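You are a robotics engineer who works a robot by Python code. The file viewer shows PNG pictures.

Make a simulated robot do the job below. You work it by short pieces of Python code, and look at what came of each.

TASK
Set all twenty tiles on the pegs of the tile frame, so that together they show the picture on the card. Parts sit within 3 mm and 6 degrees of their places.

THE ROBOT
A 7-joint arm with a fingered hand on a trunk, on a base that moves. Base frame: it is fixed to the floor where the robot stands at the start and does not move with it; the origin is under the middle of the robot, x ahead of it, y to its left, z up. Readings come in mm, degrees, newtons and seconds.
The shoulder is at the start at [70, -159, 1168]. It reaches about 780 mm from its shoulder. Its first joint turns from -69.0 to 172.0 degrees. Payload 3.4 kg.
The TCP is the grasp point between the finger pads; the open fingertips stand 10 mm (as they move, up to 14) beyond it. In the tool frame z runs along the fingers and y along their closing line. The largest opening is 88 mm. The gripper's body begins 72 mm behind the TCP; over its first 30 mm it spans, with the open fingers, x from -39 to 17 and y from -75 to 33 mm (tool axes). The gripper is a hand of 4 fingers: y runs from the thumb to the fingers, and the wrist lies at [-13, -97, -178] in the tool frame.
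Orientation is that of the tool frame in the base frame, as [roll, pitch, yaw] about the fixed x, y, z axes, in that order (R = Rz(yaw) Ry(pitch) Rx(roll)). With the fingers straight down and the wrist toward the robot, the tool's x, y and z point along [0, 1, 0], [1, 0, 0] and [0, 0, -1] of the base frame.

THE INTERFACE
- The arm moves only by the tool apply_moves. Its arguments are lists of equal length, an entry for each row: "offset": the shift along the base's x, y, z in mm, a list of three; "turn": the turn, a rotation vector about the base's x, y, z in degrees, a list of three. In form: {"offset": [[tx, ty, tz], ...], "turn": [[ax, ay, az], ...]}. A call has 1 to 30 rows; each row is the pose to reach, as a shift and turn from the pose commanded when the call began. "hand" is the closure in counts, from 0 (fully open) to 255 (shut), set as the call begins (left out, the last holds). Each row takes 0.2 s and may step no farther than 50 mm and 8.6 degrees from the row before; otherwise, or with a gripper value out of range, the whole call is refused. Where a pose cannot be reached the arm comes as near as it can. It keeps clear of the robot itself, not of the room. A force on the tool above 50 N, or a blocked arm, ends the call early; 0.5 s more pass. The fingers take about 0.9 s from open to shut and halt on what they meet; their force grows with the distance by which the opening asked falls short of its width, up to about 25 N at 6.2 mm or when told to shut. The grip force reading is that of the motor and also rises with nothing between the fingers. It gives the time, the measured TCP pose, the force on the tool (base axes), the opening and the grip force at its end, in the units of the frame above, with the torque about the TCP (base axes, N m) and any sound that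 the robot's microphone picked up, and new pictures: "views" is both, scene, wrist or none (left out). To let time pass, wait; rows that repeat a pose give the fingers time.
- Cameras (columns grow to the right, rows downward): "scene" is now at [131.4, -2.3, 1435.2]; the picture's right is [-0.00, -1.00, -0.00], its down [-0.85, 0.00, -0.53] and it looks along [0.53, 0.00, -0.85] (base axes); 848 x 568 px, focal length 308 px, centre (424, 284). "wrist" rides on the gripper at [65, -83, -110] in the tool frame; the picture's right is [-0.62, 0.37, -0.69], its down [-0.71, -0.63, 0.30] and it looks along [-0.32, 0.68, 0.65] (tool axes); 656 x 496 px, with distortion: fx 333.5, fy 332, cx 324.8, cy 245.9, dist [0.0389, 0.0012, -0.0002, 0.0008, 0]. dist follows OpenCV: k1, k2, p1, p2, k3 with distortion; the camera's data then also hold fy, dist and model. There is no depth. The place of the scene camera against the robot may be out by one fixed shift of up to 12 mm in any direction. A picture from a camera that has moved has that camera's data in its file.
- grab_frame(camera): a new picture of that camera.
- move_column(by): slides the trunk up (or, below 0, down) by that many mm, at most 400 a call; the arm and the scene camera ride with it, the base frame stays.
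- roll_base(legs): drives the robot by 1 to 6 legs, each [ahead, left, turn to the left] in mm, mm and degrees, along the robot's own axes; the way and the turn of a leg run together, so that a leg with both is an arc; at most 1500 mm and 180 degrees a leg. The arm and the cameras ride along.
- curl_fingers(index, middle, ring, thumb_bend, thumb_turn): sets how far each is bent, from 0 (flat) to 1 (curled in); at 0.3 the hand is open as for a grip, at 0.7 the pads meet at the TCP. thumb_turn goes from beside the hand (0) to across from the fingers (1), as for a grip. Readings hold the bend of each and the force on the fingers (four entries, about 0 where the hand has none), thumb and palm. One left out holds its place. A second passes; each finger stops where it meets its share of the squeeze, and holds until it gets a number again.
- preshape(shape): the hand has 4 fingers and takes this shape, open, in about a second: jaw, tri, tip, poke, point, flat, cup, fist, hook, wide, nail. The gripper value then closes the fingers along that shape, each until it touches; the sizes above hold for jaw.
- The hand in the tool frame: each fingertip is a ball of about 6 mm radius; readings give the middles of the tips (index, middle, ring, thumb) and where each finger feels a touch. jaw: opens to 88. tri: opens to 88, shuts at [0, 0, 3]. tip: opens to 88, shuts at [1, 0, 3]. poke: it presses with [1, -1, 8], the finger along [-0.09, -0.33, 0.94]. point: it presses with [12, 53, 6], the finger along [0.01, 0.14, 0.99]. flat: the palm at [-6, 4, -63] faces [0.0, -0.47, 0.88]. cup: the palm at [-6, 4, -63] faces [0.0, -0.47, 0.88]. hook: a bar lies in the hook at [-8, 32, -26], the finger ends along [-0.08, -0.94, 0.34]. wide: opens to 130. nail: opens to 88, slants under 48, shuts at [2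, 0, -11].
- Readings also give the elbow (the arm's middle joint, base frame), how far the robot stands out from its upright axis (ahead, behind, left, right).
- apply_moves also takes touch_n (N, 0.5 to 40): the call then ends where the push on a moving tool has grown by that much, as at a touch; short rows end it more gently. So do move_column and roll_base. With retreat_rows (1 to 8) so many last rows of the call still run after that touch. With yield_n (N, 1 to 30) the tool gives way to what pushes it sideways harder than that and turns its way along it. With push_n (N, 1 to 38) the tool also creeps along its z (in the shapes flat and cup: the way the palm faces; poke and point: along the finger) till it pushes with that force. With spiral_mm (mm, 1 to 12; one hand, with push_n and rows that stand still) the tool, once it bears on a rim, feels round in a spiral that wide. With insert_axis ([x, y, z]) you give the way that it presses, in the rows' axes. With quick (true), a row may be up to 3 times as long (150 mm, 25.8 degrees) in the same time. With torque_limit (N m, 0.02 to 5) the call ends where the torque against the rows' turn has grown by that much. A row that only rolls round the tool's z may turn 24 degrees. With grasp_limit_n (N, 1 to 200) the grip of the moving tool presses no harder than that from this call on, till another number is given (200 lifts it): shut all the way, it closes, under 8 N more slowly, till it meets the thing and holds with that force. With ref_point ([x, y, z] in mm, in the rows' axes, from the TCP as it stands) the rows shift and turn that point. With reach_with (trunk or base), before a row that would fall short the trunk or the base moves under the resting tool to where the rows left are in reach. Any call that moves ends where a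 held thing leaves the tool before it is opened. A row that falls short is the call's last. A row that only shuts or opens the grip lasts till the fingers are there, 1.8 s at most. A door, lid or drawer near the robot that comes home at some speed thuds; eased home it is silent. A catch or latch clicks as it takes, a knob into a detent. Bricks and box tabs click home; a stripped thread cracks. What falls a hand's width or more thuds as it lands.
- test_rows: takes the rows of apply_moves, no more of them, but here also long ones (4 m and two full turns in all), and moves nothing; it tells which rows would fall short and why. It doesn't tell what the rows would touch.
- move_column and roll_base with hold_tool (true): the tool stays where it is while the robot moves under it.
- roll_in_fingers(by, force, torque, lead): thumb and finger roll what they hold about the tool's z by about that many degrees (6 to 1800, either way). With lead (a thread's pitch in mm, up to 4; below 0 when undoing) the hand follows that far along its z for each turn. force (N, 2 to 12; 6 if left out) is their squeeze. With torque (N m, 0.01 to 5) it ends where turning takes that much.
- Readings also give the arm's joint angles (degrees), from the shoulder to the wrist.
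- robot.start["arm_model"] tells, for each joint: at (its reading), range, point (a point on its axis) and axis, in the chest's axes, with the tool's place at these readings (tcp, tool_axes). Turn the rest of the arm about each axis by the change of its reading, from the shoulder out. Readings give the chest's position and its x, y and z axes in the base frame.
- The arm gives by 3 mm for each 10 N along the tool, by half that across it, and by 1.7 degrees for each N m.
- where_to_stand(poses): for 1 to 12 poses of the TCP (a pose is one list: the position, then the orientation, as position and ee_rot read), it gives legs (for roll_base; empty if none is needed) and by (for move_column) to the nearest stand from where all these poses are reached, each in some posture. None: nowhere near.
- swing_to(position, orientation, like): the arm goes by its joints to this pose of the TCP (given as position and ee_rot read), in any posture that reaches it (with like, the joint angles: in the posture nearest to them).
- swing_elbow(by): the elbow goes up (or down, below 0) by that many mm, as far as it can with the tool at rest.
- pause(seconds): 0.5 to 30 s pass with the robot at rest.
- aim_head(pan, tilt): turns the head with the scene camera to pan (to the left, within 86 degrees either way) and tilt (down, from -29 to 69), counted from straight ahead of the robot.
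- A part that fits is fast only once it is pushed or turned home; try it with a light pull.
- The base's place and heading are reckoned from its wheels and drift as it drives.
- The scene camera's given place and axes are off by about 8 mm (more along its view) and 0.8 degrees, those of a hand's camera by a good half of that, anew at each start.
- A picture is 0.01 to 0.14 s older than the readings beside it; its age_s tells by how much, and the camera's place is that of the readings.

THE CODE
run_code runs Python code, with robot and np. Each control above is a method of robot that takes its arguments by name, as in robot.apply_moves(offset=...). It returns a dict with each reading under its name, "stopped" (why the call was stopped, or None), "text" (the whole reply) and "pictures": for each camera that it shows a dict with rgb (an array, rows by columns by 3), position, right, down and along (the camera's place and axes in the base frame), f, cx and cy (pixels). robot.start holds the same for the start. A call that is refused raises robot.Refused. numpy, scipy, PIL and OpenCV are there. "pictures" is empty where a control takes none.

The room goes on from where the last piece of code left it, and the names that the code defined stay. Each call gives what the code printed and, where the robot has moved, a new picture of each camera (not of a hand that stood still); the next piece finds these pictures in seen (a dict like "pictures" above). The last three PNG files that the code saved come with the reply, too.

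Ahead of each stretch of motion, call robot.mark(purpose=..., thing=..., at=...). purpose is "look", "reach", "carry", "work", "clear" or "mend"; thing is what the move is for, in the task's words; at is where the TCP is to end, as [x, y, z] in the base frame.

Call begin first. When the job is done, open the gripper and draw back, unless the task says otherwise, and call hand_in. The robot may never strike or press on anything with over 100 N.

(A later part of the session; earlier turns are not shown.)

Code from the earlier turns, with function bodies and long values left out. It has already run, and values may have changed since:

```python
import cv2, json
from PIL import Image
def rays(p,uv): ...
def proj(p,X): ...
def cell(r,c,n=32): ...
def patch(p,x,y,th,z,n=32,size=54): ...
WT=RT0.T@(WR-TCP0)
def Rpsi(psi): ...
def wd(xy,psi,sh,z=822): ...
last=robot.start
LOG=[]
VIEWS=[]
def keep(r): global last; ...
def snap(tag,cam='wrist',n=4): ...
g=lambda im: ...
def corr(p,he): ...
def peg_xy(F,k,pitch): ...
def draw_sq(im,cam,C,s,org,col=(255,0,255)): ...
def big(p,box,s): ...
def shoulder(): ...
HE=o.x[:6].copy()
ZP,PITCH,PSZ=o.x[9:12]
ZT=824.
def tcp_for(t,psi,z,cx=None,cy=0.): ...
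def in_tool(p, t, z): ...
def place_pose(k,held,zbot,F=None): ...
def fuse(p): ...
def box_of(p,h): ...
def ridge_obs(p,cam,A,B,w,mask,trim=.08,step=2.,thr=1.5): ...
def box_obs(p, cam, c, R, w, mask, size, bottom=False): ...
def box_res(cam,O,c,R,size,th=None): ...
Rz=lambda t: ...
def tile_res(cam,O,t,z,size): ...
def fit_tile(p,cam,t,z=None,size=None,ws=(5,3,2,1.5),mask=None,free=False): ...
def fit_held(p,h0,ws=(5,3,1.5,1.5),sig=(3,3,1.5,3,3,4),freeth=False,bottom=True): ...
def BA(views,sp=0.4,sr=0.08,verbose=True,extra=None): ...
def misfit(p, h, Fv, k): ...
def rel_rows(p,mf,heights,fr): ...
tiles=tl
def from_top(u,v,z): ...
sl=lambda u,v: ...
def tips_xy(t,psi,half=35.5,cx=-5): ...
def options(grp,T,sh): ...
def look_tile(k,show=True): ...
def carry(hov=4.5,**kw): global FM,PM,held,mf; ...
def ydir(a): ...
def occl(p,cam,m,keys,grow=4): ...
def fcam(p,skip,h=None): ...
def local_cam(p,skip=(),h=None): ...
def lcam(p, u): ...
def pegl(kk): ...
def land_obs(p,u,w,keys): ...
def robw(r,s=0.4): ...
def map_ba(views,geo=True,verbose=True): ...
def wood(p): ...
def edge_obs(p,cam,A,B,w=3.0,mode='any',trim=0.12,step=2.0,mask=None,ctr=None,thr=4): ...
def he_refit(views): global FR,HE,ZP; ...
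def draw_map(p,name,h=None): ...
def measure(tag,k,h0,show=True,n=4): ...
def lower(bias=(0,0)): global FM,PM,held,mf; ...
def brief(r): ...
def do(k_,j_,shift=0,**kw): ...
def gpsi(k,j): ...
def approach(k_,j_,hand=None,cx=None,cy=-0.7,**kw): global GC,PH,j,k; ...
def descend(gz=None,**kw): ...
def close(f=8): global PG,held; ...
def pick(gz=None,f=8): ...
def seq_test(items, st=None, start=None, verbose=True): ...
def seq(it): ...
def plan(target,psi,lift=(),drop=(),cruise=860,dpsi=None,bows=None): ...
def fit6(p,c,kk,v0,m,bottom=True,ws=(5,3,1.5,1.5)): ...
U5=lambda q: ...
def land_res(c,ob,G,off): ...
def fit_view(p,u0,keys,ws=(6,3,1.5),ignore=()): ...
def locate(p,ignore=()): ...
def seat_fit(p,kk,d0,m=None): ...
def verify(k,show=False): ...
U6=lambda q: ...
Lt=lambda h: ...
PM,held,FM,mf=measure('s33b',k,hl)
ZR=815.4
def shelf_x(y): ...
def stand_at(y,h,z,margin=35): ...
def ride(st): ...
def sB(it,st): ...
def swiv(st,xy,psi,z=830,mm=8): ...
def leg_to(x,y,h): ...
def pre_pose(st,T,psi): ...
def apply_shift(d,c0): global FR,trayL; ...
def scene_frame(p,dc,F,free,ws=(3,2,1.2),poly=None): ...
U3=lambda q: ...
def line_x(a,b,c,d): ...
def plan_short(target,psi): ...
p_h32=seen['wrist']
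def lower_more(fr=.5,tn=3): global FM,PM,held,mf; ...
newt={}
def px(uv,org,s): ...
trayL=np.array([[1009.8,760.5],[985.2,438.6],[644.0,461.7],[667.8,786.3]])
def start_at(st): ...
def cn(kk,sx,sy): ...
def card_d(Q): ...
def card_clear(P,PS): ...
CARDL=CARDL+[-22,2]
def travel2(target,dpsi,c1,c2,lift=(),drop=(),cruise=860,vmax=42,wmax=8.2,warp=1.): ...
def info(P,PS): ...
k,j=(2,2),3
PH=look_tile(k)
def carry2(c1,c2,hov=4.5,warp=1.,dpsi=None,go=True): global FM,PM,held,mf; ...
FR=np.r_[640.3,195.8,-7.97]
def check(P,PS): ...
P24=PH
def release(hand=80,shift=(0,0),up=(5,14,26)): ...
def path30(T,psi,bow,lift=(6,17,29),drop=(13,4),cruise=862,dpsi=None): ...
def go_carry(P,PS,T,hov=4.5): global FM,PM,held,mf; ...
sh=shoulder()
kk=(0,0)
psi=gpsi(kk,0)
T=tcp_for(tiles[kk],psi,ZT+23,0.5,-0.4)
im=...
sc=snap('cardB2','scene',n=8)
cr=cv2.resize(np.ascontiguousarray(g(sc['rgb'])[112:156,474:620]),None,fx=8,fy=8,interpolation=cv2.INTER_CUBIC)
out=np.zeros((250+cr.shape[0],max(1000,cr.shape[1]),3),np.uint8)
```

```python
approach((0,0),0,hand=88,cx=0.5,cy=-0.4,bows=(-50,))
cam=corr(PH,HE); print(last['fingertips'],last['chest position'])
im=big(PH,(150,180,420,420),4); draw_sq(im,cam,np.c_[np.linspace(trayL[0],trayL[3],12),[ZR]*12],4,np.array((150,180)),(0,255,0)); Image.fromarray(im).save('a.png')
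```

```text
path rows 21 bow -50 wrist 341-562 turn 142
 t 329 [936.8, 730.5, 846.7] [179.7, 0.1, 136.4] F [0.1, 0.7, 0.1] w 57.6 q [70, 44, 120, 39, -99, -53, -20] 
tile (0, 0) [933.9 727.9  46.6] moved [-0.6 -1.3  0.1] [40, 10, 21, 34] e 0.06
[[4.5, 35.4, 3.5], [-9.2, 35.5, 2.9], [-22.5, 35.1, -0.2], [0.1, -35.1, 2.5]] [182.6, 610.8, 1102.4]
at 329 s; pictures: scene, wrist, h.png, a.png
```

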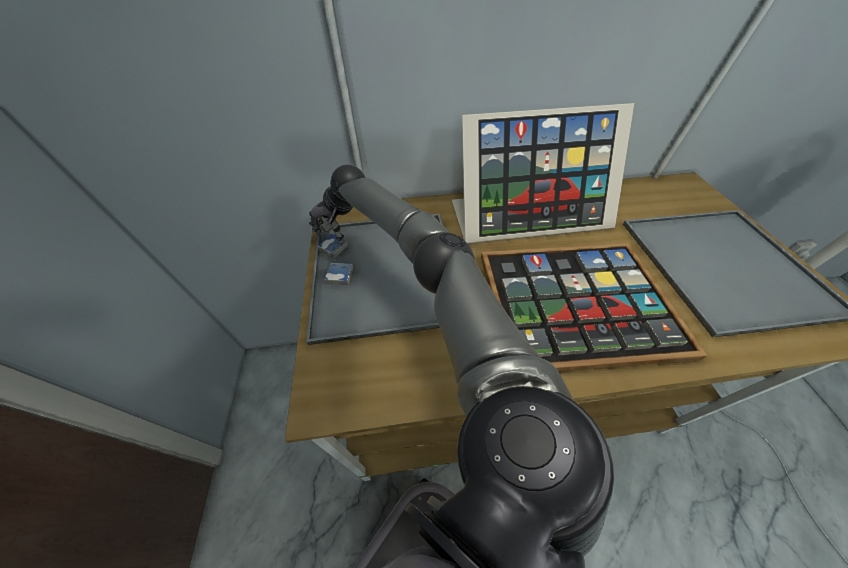

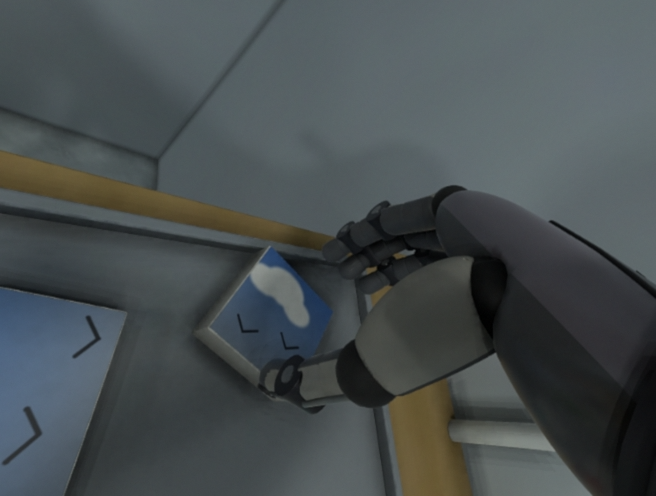

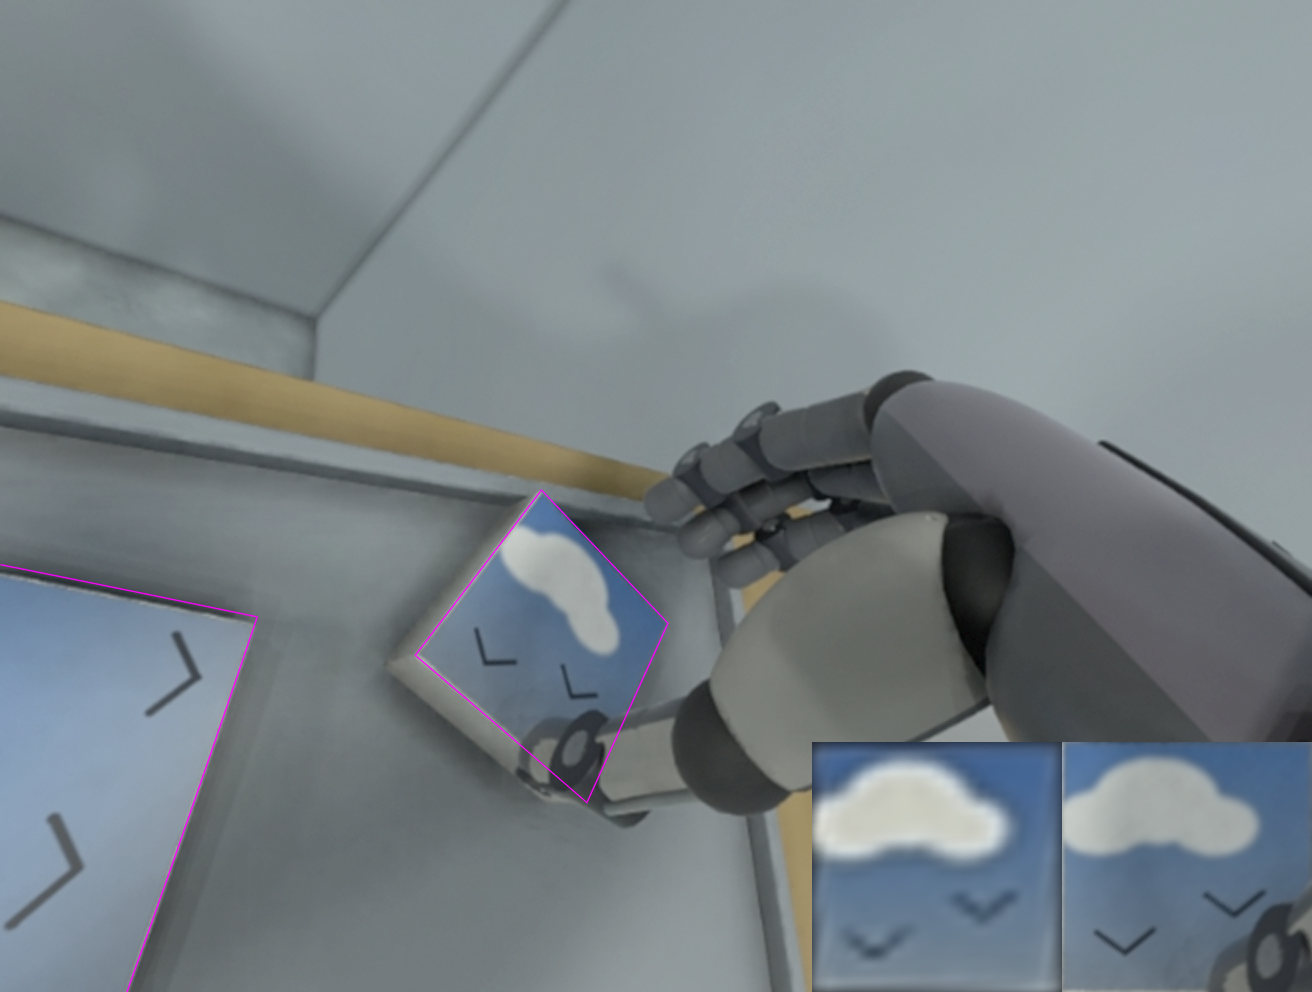

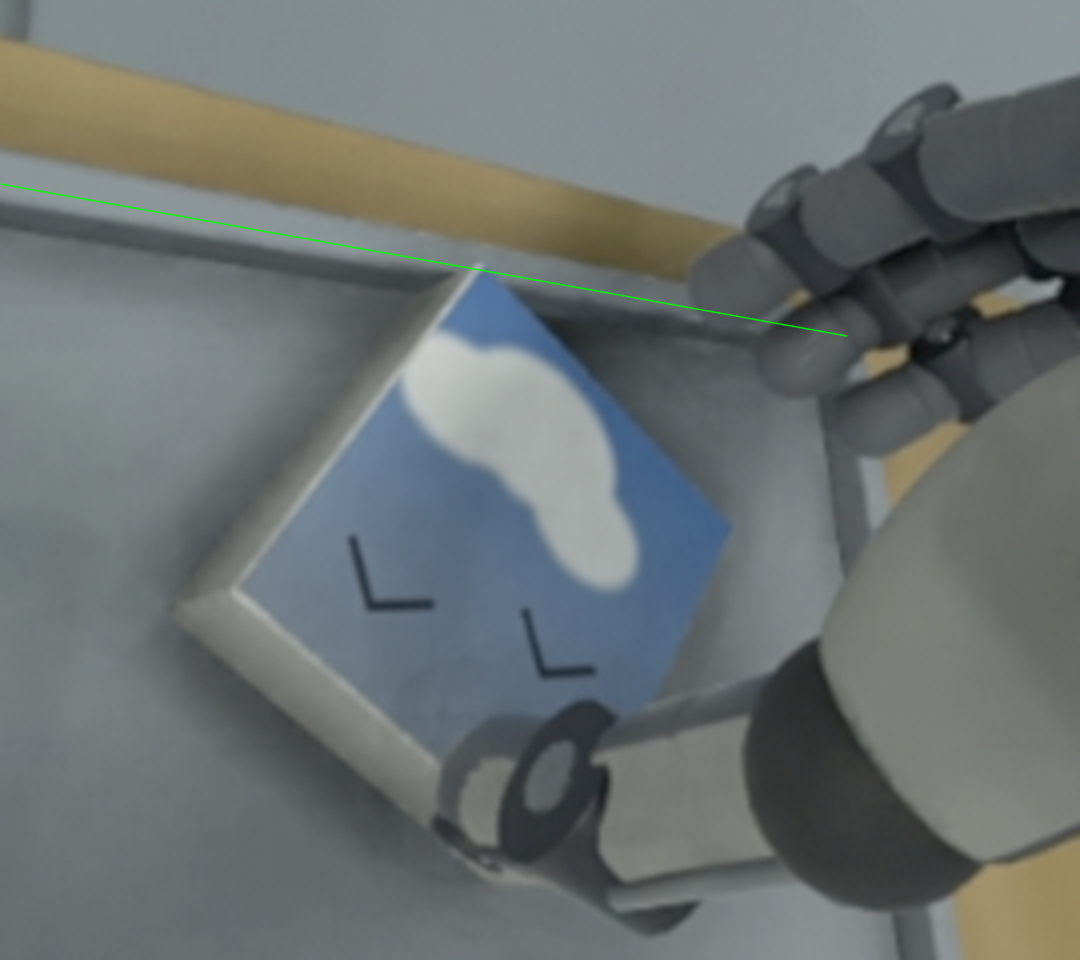

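```python
v,O,e=fit_tile(PH,cam,tiles[(0,2)],ws=(7,4,2,1.5)); print(v.round(1),tiles[(0,2)].round(1),e); tiles[(0,2)]=v[:3]
GC=(0.5,0.3); pick(gz=-0.5)
T,psi=place_pose(k,held,ZP+4.5)
for b in (-25,-50,-80):
    try: P,PS=plan(T,psi,lift=(5,14,26),drop=(13,4),cruise=862,bows=(b,)); print(b,info(P,PS))
    except RuntimeError as e: print(e)
```

```text
[833.6 716.8 163.5  53.9] [833.8 718.1 163.6] 0.07857872736795601
 t 330 [934.7, 727.6, 821.1] [-179.6, -0.1, 136.3] F [-0.2, -0.3, 0.2] w 57.6 q [68, 43, 120, 36, -98, -51, -23] 
 t 332 [933.3, 726.2, 820.2] [-179.8, 0.0, 136.4] F [-0.1, -0.8, -0.7] w 50.3 q [68, 44, 121, 37, -99, -51, -22] 
  tips [[5.5, 30.9, 4.1], [-9.4, 31.2, 2.6], [-22.7, 30.9, 0.2], [-0.1, -30.4, 3.3]] forces [3.7, 2.5, 1.4, 0.0, 7.6, 0.0] touch [[4.3, 26.2, 4.4], [-8.1, 26.6, 3.2], [-23.7, 26.6, 1.0], [0.4, -28.1, 2.5]]
in hand [ 0.68  0.26 -1.45] [ 0.7 -1.9  0.3 -0.1  0.   1.8] e 0.08 {0: 43, 2: 23, 3: 35}
b-25 card 18; 
path rows 19 bow -50 wrist 366-560 turn -53
-50 rows 19 wrist 366-560 card 36 ok
path rows 20 bow -80 wrist 340-560 turn -53
-80 rows 20 wrist 340-560 card 41 ok
at 332 s; pictures: scene, wrist
```

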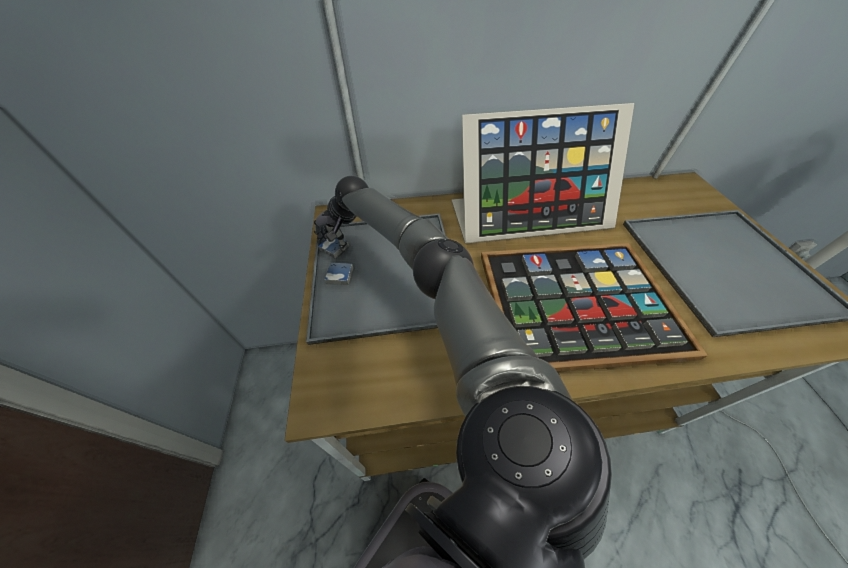

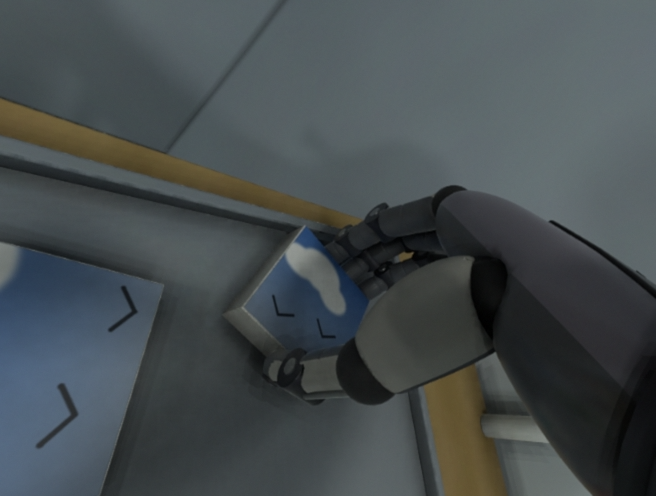

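```python
carry(bows=(-65,))
```

```text
path rows 20 bow -65 wrist 353-560 turn -53
 t 338 [759.4, 316.3, 837.5] [-179.9, 0.4, 83.7] F [0.8, -0.1, -0.8] w 49.8 q [48, 122, 92, 104, -111, -22, 53] 
  forces [3.7, 2.5, 1.4, 0.1, 7.5, 0.0]
held [ 0.04  0.49 -1.16] moved [-0.6  0.2  0.3  0.1 -0.2 -0.4] e 0.04 {0: 43, 2: 20, 3: 34, 6: 25, 7: 44, 8: 6}
frame [640.32 195.43  -8.03 818.09  -0.05  -0.06] inliers 384/396 {'peg': (49, 0.14), 'rim': (81, 0.08)}
off [0.67 0.3 ] turn -0.55 over peg 4.64 tilt [0.7 0.3]
at 337 s; pictures: scene, wrist, a.png
```

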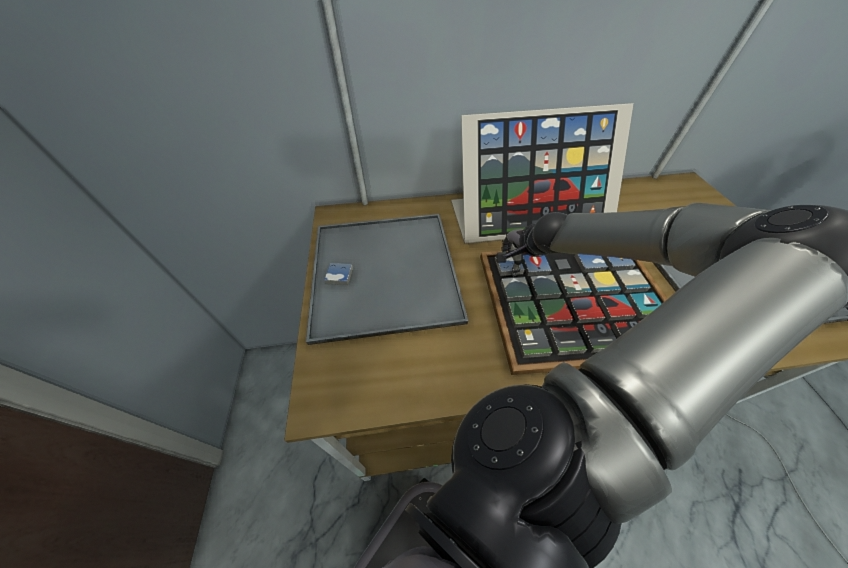

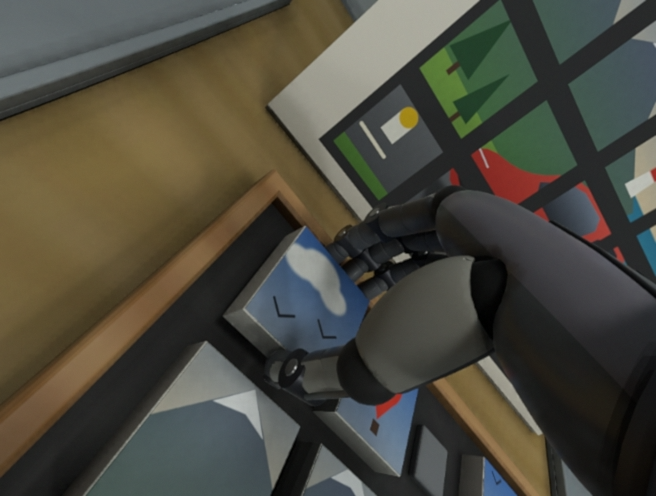

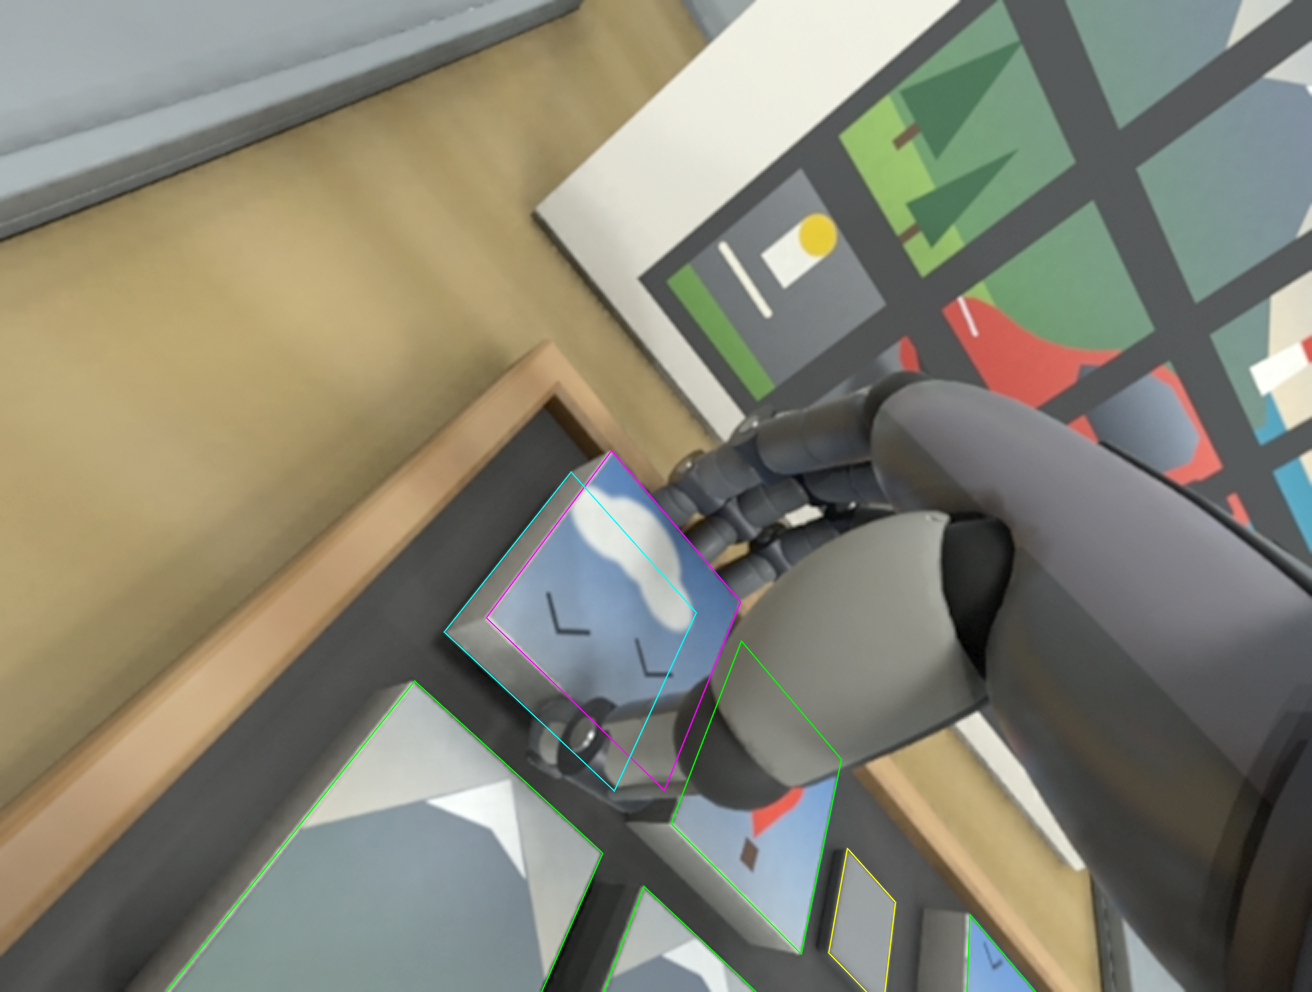

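```python
lower()
assert mf[2]<-4.8
release(hand=96, shift=ydir(held[0][1]+1.0)); verify(k)
print(seq([((0,2),3)]))
```

```text
t 340 [760.7, 315.3, 827.8] [-179.5, -0.3, 83.3] F [-1.3, -0.8, 1.3] w 49.5 q [48, 120, 91, 102, -111, -22, 53] 
  forces [3.3, 2.1, 1.0, 0.0, 8.3, 0.1] [[4.9, 26.8, 4.1], [-9.5, 27.0, 2.1], [-23.1, 26.2, 0.0], [0.5, -27.5, 2.2]]
held [-0.18  0.44 -0.93] moved [-0.2 -0.1  0.2 -0.3 -0.3 -0.2] e 0.07 {0: 43, 2: 21, 3: 34, 6: 15, 7: 43, 8: 6}
frame [639.79 195.31  -8.01 818.5   -0.02  -0.06] inliers 370/386 {'peg': (45, 0.12), 'rim': (90, 0.1)}
off [-1.28  0.45] turn -0.19 over peg -6.12 tilt [0.1 0.2]
 t 340 [762.9, 315.8, 827.7] [-179.5, -0.3, 83.3] F [-1.0, -0.3, 0.5] w 56.3 q [48, 120, 91, 102, -111, -22, 53] 
  tips y [33.0, 33.8, 33.3, -35.1] forces [0.0, 0.0, 0.0, 0.0, 0.5, 0.1] [None, None, None, [-0.3, -29.4, 2.3]]
 t 342 [760.5, 315.8, 854.0] [-179.5, -0.3, 83.3] F [-0.7, -0.3, 0.0] w 55.9 q [46, 124, 96, 104, -103, -23, 47] 
frame [640.02 195.73  -7.89 818.54  -0.03  -0.02] inliers 290/300 {'peg': (52, 0.15), 'rim': (79, 0.11)}
SEATED (0, 0) dx dy top turn [ 0.79 -0.23 10.47  0.05] e 0.09 105
ok
at 342 s; pictures: scene, wrist, a.png
```

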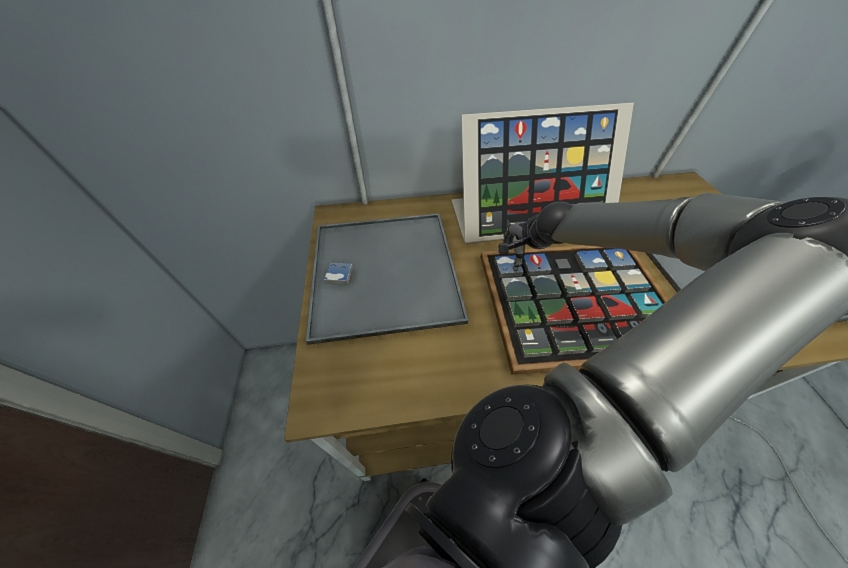

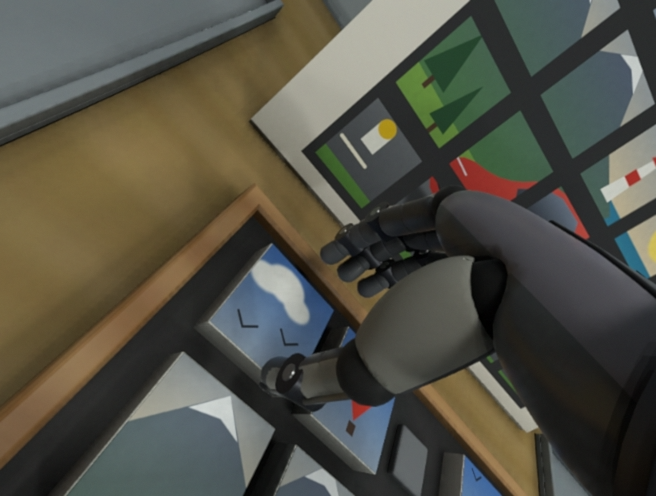

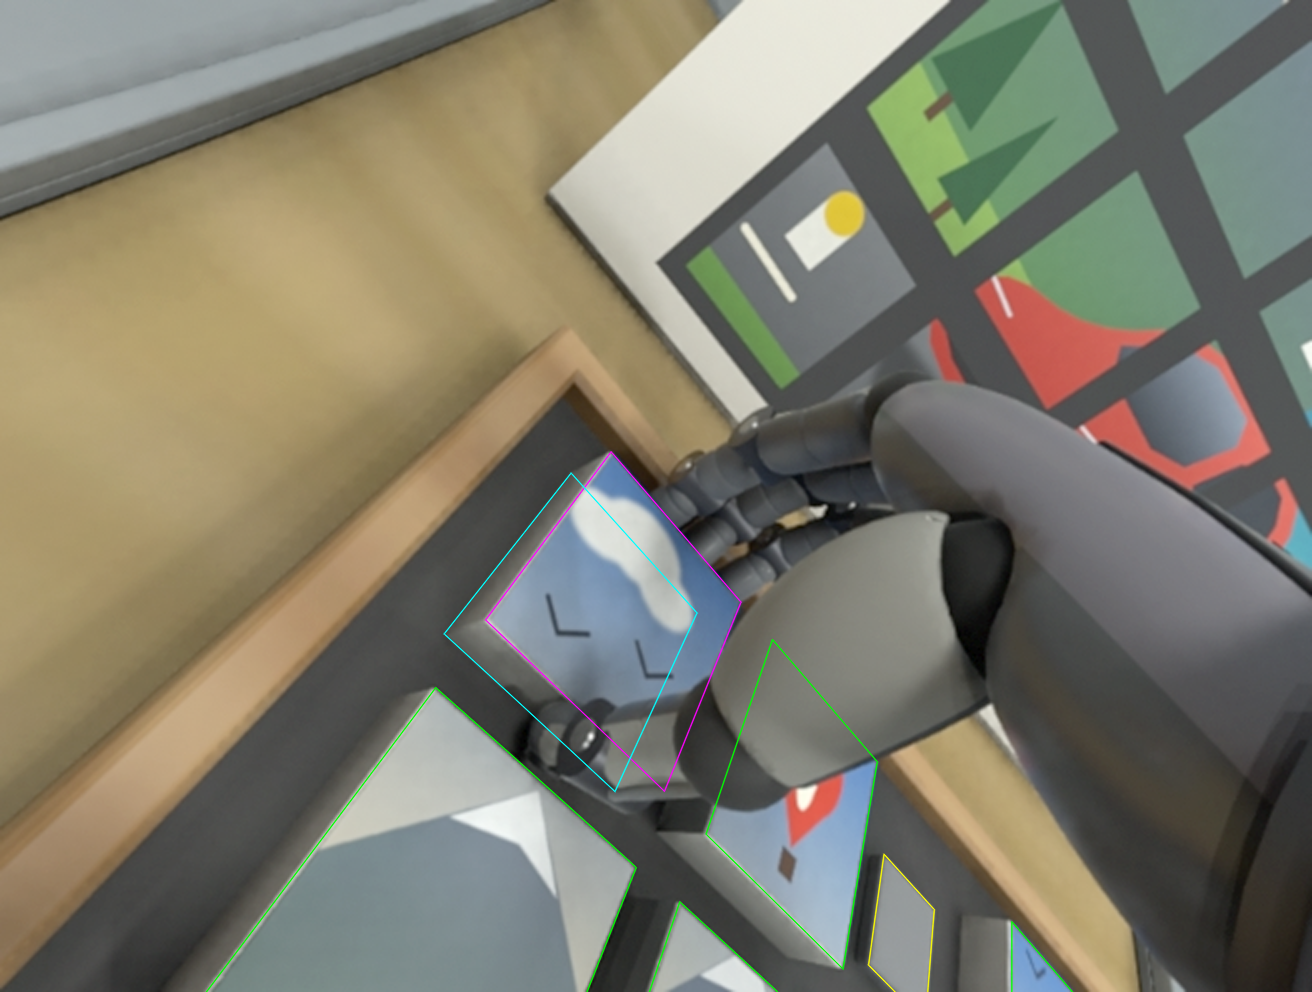

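```python
approach((0,2),3,hand=84,cx=-4,cy=-0.5,bows=(-25,-50,0))
print(PH['tcp'].round(1),last['position'])
```

```text
path rows 13 bow -25 wrist 366-493 turn 80
 t 345 [832.7, 718.5, 843.5] [179.7, -0.3, 163.6] F [0.6, 0.6, 0.0] w 59.6 q [60, 64, 119, 73, -83, -56, -34] 
tile (0, 2) [834.3 717.  163.5] moved [ 0.7  0.2 -0.1] [21, 39, 11, 18] e 0.06
[831.7 717.4 844.3] [832.7, 718.5, 843.5]
at 345 s; pictures: scene, wrist, h.png
```

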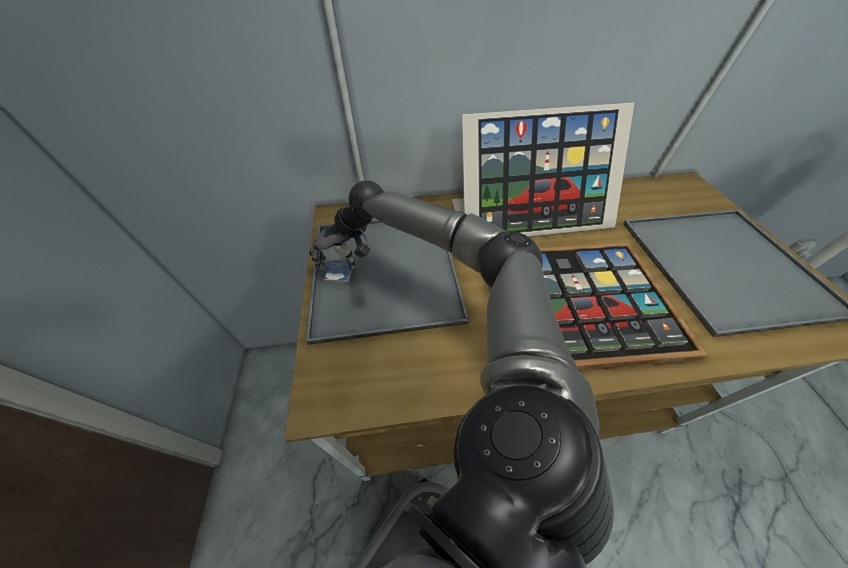

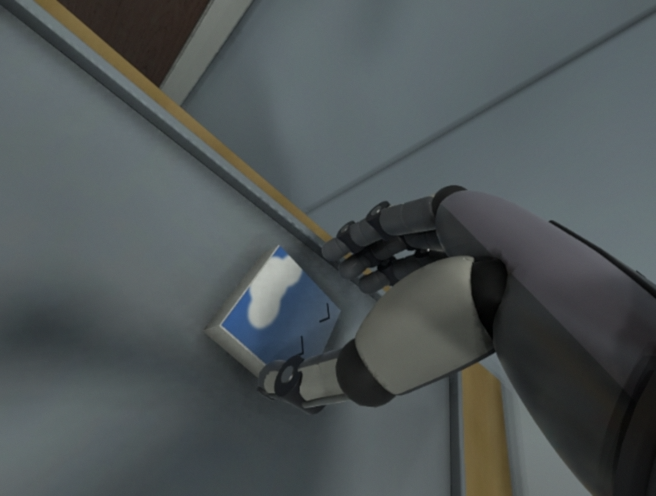

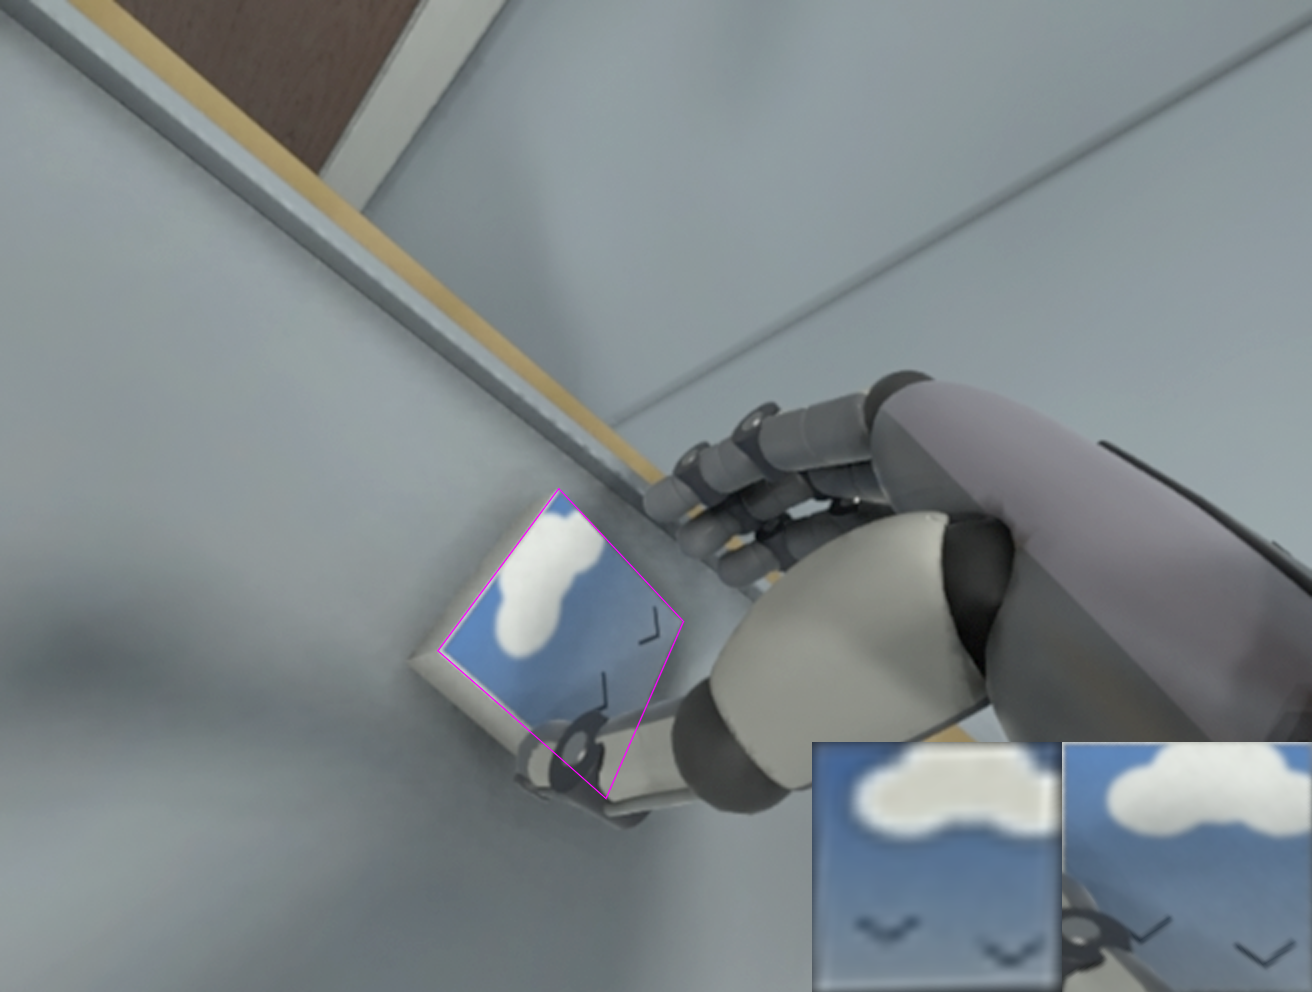

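```python
descend(gz=1.6)
pg=fuse(snap('d02',n=4)); h0=in_tool(pg,tiles[k],ZT); h,dv,e,ne=fit_held(pg,h0,ws=(6,3,1.5),sig=(3,3,3,.5,.5,4),bottom=True)
print('from pose',h0[0].round(2),'from picture',h[0].round(2),dv[:6].round(1),round(e,2),{a:b[0] for a,b in ne.items()},last['fingertips'])
```

```text
t 347 [831.3, 718.6, 825.3] [179.9, 0.0, 163.5] F [-0.4, -1.3, 0.6] w 59.6 q [59, 63, 118, 72, -82, -54, -35] 
from pose [-4.27  0.28  2.39] from picture [-4.13  0.87  3.3 ] [ 0.1  0.6  0.9 -0.4  0.2 -0. ] 0.07 {0: 23, 1: 41, 3: 16, 7: 20, 9: 3} [[5.3, 35.9, 3.3], [-8.7, 34.9, 3.7], [-23.0, 34.9, 0.3], [0.3, -36.2, 3.1]]
at 347 s; pictures: scene, wrist
```

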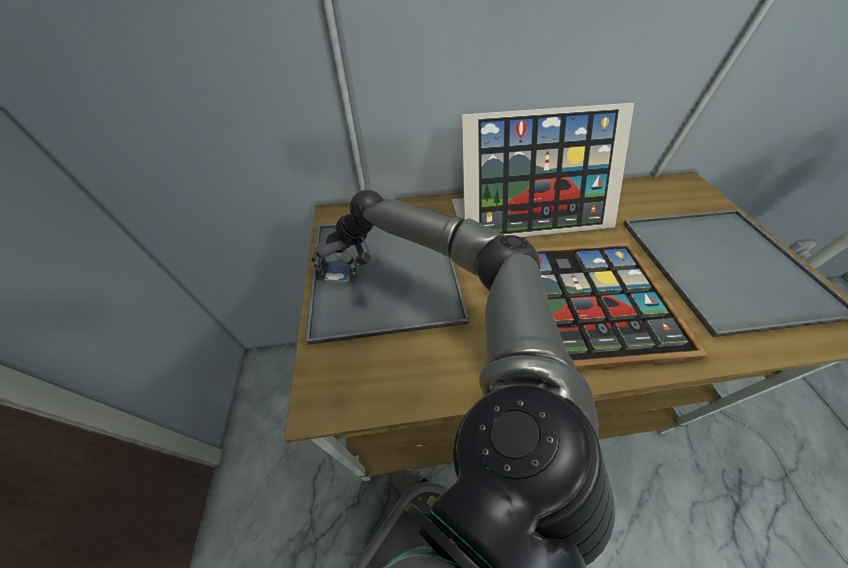

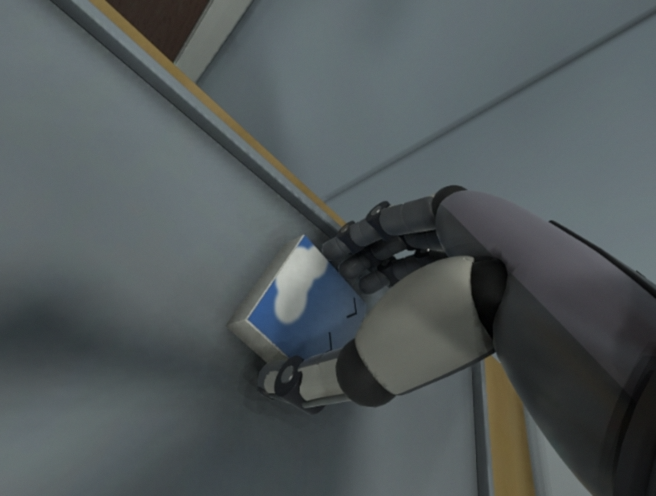

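```python
s=ydir(0.9); r=keep(robot.apply_moves(offset=[s+[-2.1]],turn=[[0,0,0]])); brief(r)
close(8)
T,psi=place_pose(k,held,ZP+5.5)
for b in (0,-25,-50,-80):
    try: P,PS=plan(T,psi,lift=(5,14,26),drop=(13,4),cruise=864,bows=(b,)); print(b,info(P,PS))
    except RuntimeError as e: print(e)
```

```text
t 348 [830.5, 719.8, 823.8] [179.9, 0.0, 163.5] F [-0.2, -0.4, -1.2] w 59.6 q [59, 63, 118, 72, -82, -53, -36] 
 t 348 [830.6, 719.5, 823.6] [179.9, 0.0, 163.5] F [-0.5, 0.1, -0.2] w 50.6 q [59, 63, 118, 72, -82, -53, -36] 
  tips [[5.3, 30.6, 4.8], [-9.8, 30.7, 3.4], [-23.4, 29.1, -0.2], [0.0, -33.3, 2.4]] forces [2.3, 1.6, 1.2, 0.0, 5.2, 0.0] touch [[5.0, 25.7, 4.8], [-9.5, 26.4, 3.2], [-23.7, 25.9, 1.7], [0.2, -27.6, 3.4]]
in hand [-3.77 -1.19  0.54] [ 0.9 -1.2  0.1 -0.   0.5  1.7] e 0.05 {0: 23, 1: 41, 3: 16}
b0 card 3; 
b-25 card 3; 
b-50 card 3; 
b-80 d 288-496;
at 349 s; pictures: scene, wrist
```

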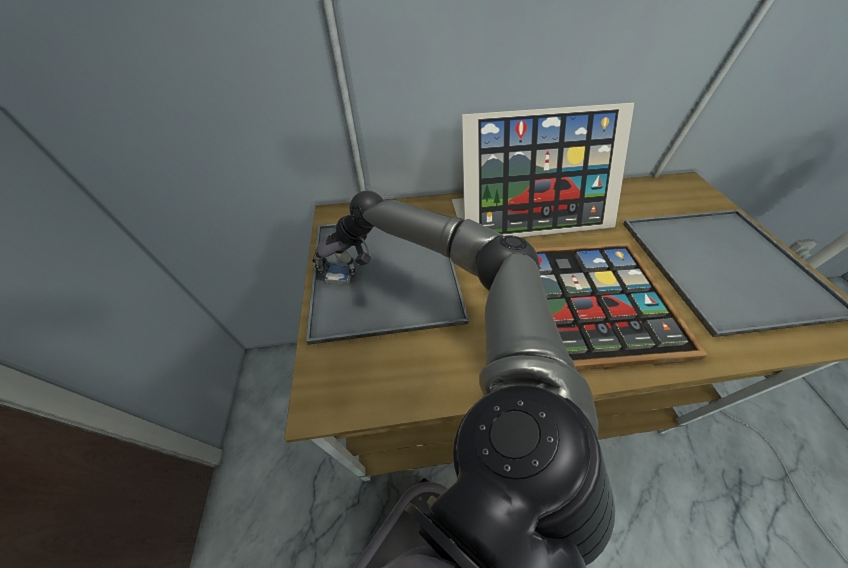

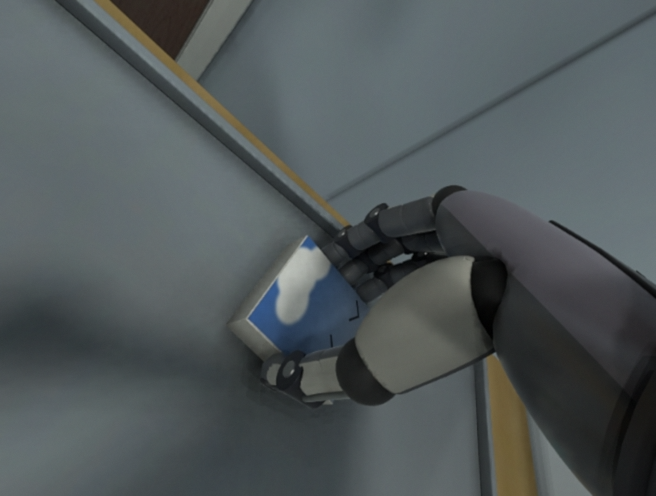

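```python
def V(tag): return [v for v in VIEWS if v['tag']==tag][-1]
def tri(obs):
    A=np.zeros((3,3)); b=np.zeros(3)
    for c,uv in obs:
        d=rays(c,np.array([uv],float))[0]; d/=np.linalg.norm(d); M=np.eye(3)-np.outer(d,d); A+=M; b+=M@c['position']
    X=np.linalg.solve(A,b); return X,[np.linalg.norm(proj(c,X)[0]-uv).round(1) for c,uv in obs]
cB,cM,cV,c24=corr(V('B2'),HE),corr(V('m00'),HE),corr(V('v00'),HE),corr(V('m24'),HE)
pts={'corner':[(cB,(273.5,65)),(cM,(267,106)),(cV,(250.5,118))],'lamp':[(cB,(361,71)),(cM,(408.5,117.5)),(cV,(387.5,129))],
 'tree R':[(cB,(420,42)),(cM,(509,75)),(cV,(484,94))],'tree L':[(cB,(418,9)),(cM,(511,20)),(cV,(482,36))]}
X={}
for n_,o in pts.items(): X[n_],e=tri(o); print(n_,X[n_].round(1),e)
s1,s2=V('preB2'),V('cardB2')
for n_,a,b in (('top left',(425,135),(462.5,114)),('bottom left',(430,249),(466,242)),('top right',(582,126),(634,103)),('bottom right',(569,238),(613,228))): print(n_,tri([(s1,a),(s2,b)]))
Tp=T-[0,0,11]; Rm=Rpsi(psi); print('camera at',(Tp+Rm@[65,-83,-110]).round(),'wrist',(Tp+Rm@WT).round())
```

```text
corner [883.9 386.7 799.6] [np.float64(0.6), np.float64(1.3), np.float64(1.8)]
lamp [908.6 318.2 862.4] [np.float64(0.5), np.float64(0.5), np.float64(0.6)]
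tree R [926.2 298.5 919.6] [np.float64(0.5), np.float64(2.8), np.float64(2.9)]
tree L [948.2 321.5 929.2] [np.float64(1.3), np.float64(1.0), np.float64(1.2)]
top left (array([1010.38334256,  372.05574337, 1058.3966655 ]), [np.float64(0.5), np.float64(0.5)])
bottom left (array([841.07824432, 390.66509153, 817.49490123]), [np.float64(0.6), np.float64(0.6)])
top right (array([ 972.72794446,  -43.7120454 , 1059.85587886]), [np.float64(0.2), np.float64(0.2)])
bottom right (array([835.99803012, -46.24831475, 783.6420181 ]), [np.float64(0.3), np.float64(0.3)])
camera at [819. 256. 939.] wrist [ 743.  278. 1007.]
at 349 s; pictures: none, as the robot has not moved
```

```python
CARDL=CARDL+[23,-2]
def card_clear(P,PS):
    L=np.array([[-39,50],[20,50],[-39,-57],[28,-57],[28,30],[-33,30],[90,-83],[65,-108],[65,-58],[-63,-97],[37,-97],[-13,-147]],float); hz=np.array([-10]*6+[85]*3+[140]*3)
    return min(card_d(p[:2]+L@Rpsi(ps)[:2,:2].T-np.c_[(p[2]+hz-800).clip(0,200)*.35,hz*0]).min() for p,ps in zip(P,PS))
P,PS=plan(T,psi,lift=(5,14,26),drop=(13,4),cruise=864,bows=(-20,-40)); print(info(P,PS))
assert card_clear(P,PS)>45
go_carry(P,PS,T,5.5)
```

```text
path rows 29 bow -20 wrist 347-496 turn -170
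rows 29 wrist 347-496 card 70 ok
 t 356 [746.7, 181.1, 840.3] [-179.7, 0.3, -6.2] F [0.5, -0.2, -0.7] w 48.7 q [52, 108, 96, 76, -108, -75, 113] 
  forces [3.8, 2.6, 1.0, 0.1, 7.4, 0.0]
held [-3.96 -0.9   0.54] moved [-0.2  0.3  0.  -0.3  0.8  0.4] e 0.06 {0: 22, 1: 42, 3: 11, 4: 44, 7: 22, 9: 6}
frame [640.86 195.74  -7.99 818.36  -0.2   -0.02] inliers 501/592 {'rim': (86, 0.47)}
off [-1.55 -0.79] turn 0.34 over peg 5.10 tilt [0.3 1. ]
at 355 s; pictures: scene, wrist, a.png
```

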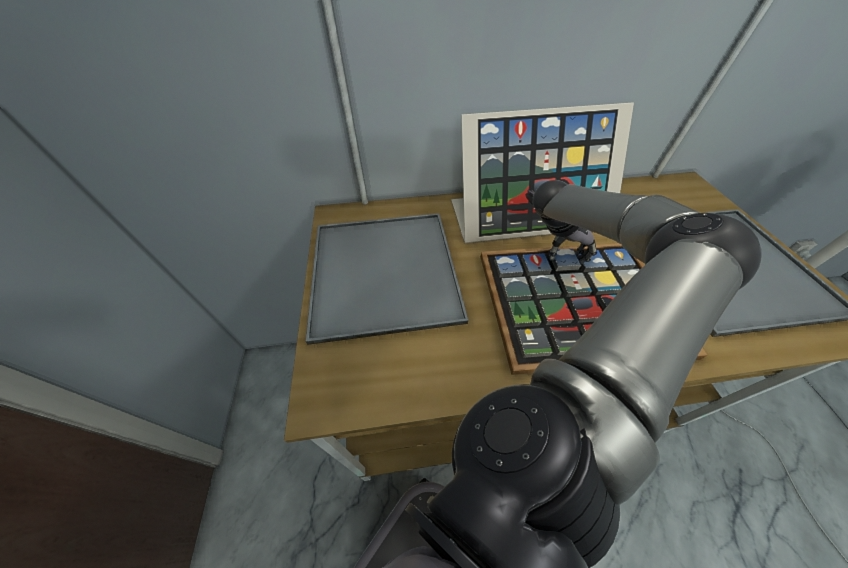

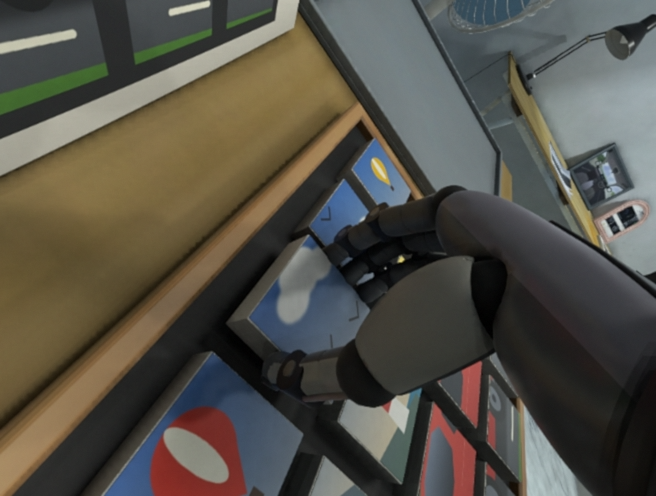

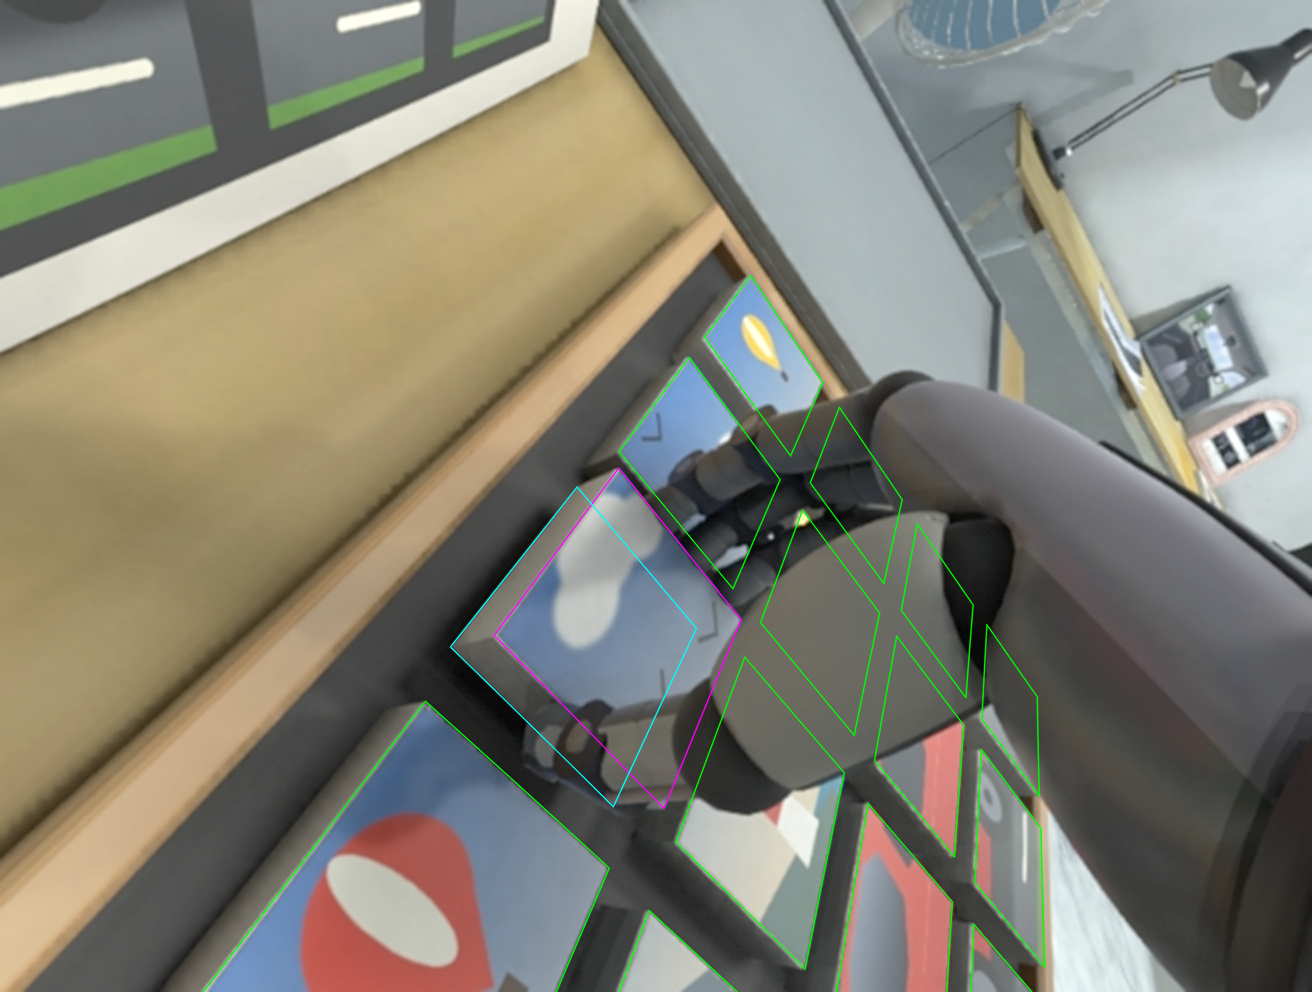

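```python
lower(bias=np.array(ydir(-0.2)))
print(last['fingertips'])
```

```text
t 358 [746.2, 181.0, 828.9] [-179.7, 0.8, -6.3] F [0.2, -0.1, -0.1] w 48.7 q [52, 107, 94, 74, -108, -74, 113] STOP stopped in row 9: the force on the tool changed by as much a
  forces [3.5, 4.0, 1.2, 0.0, 7.8, 0.0] [[5.4, 26.3, 2.6], [-8.8, 29.5, 2.8], [-24.3, 24.8, 2.4], [-0.8, -28.2, 1.1]]
held [-4.39 -0.78  0.88] moved [-0.4  0.1  0.3  0.  -0.4 -0.3] e 0.10 {0: 21, 1: 42, 3: 9, 4: 42, 7: 11, 9: 5}
frame [640.27 195.94  -8.01 818.38  -0.21   0.07] inliers 488/565 {'rim': (87, 0.3)}
off [-0.19  0.08] turn 0.15 over peg -5.67 tilt [ 0.2 -0. ]
[[5.2, 30.2, 3.7], [-9.2, 30.2, 2.9], [-23.5, 28.9, 0.1], [0.3, -33.0, 2.6]]
at 358 s; pictures: scene, wrist, a.png
```

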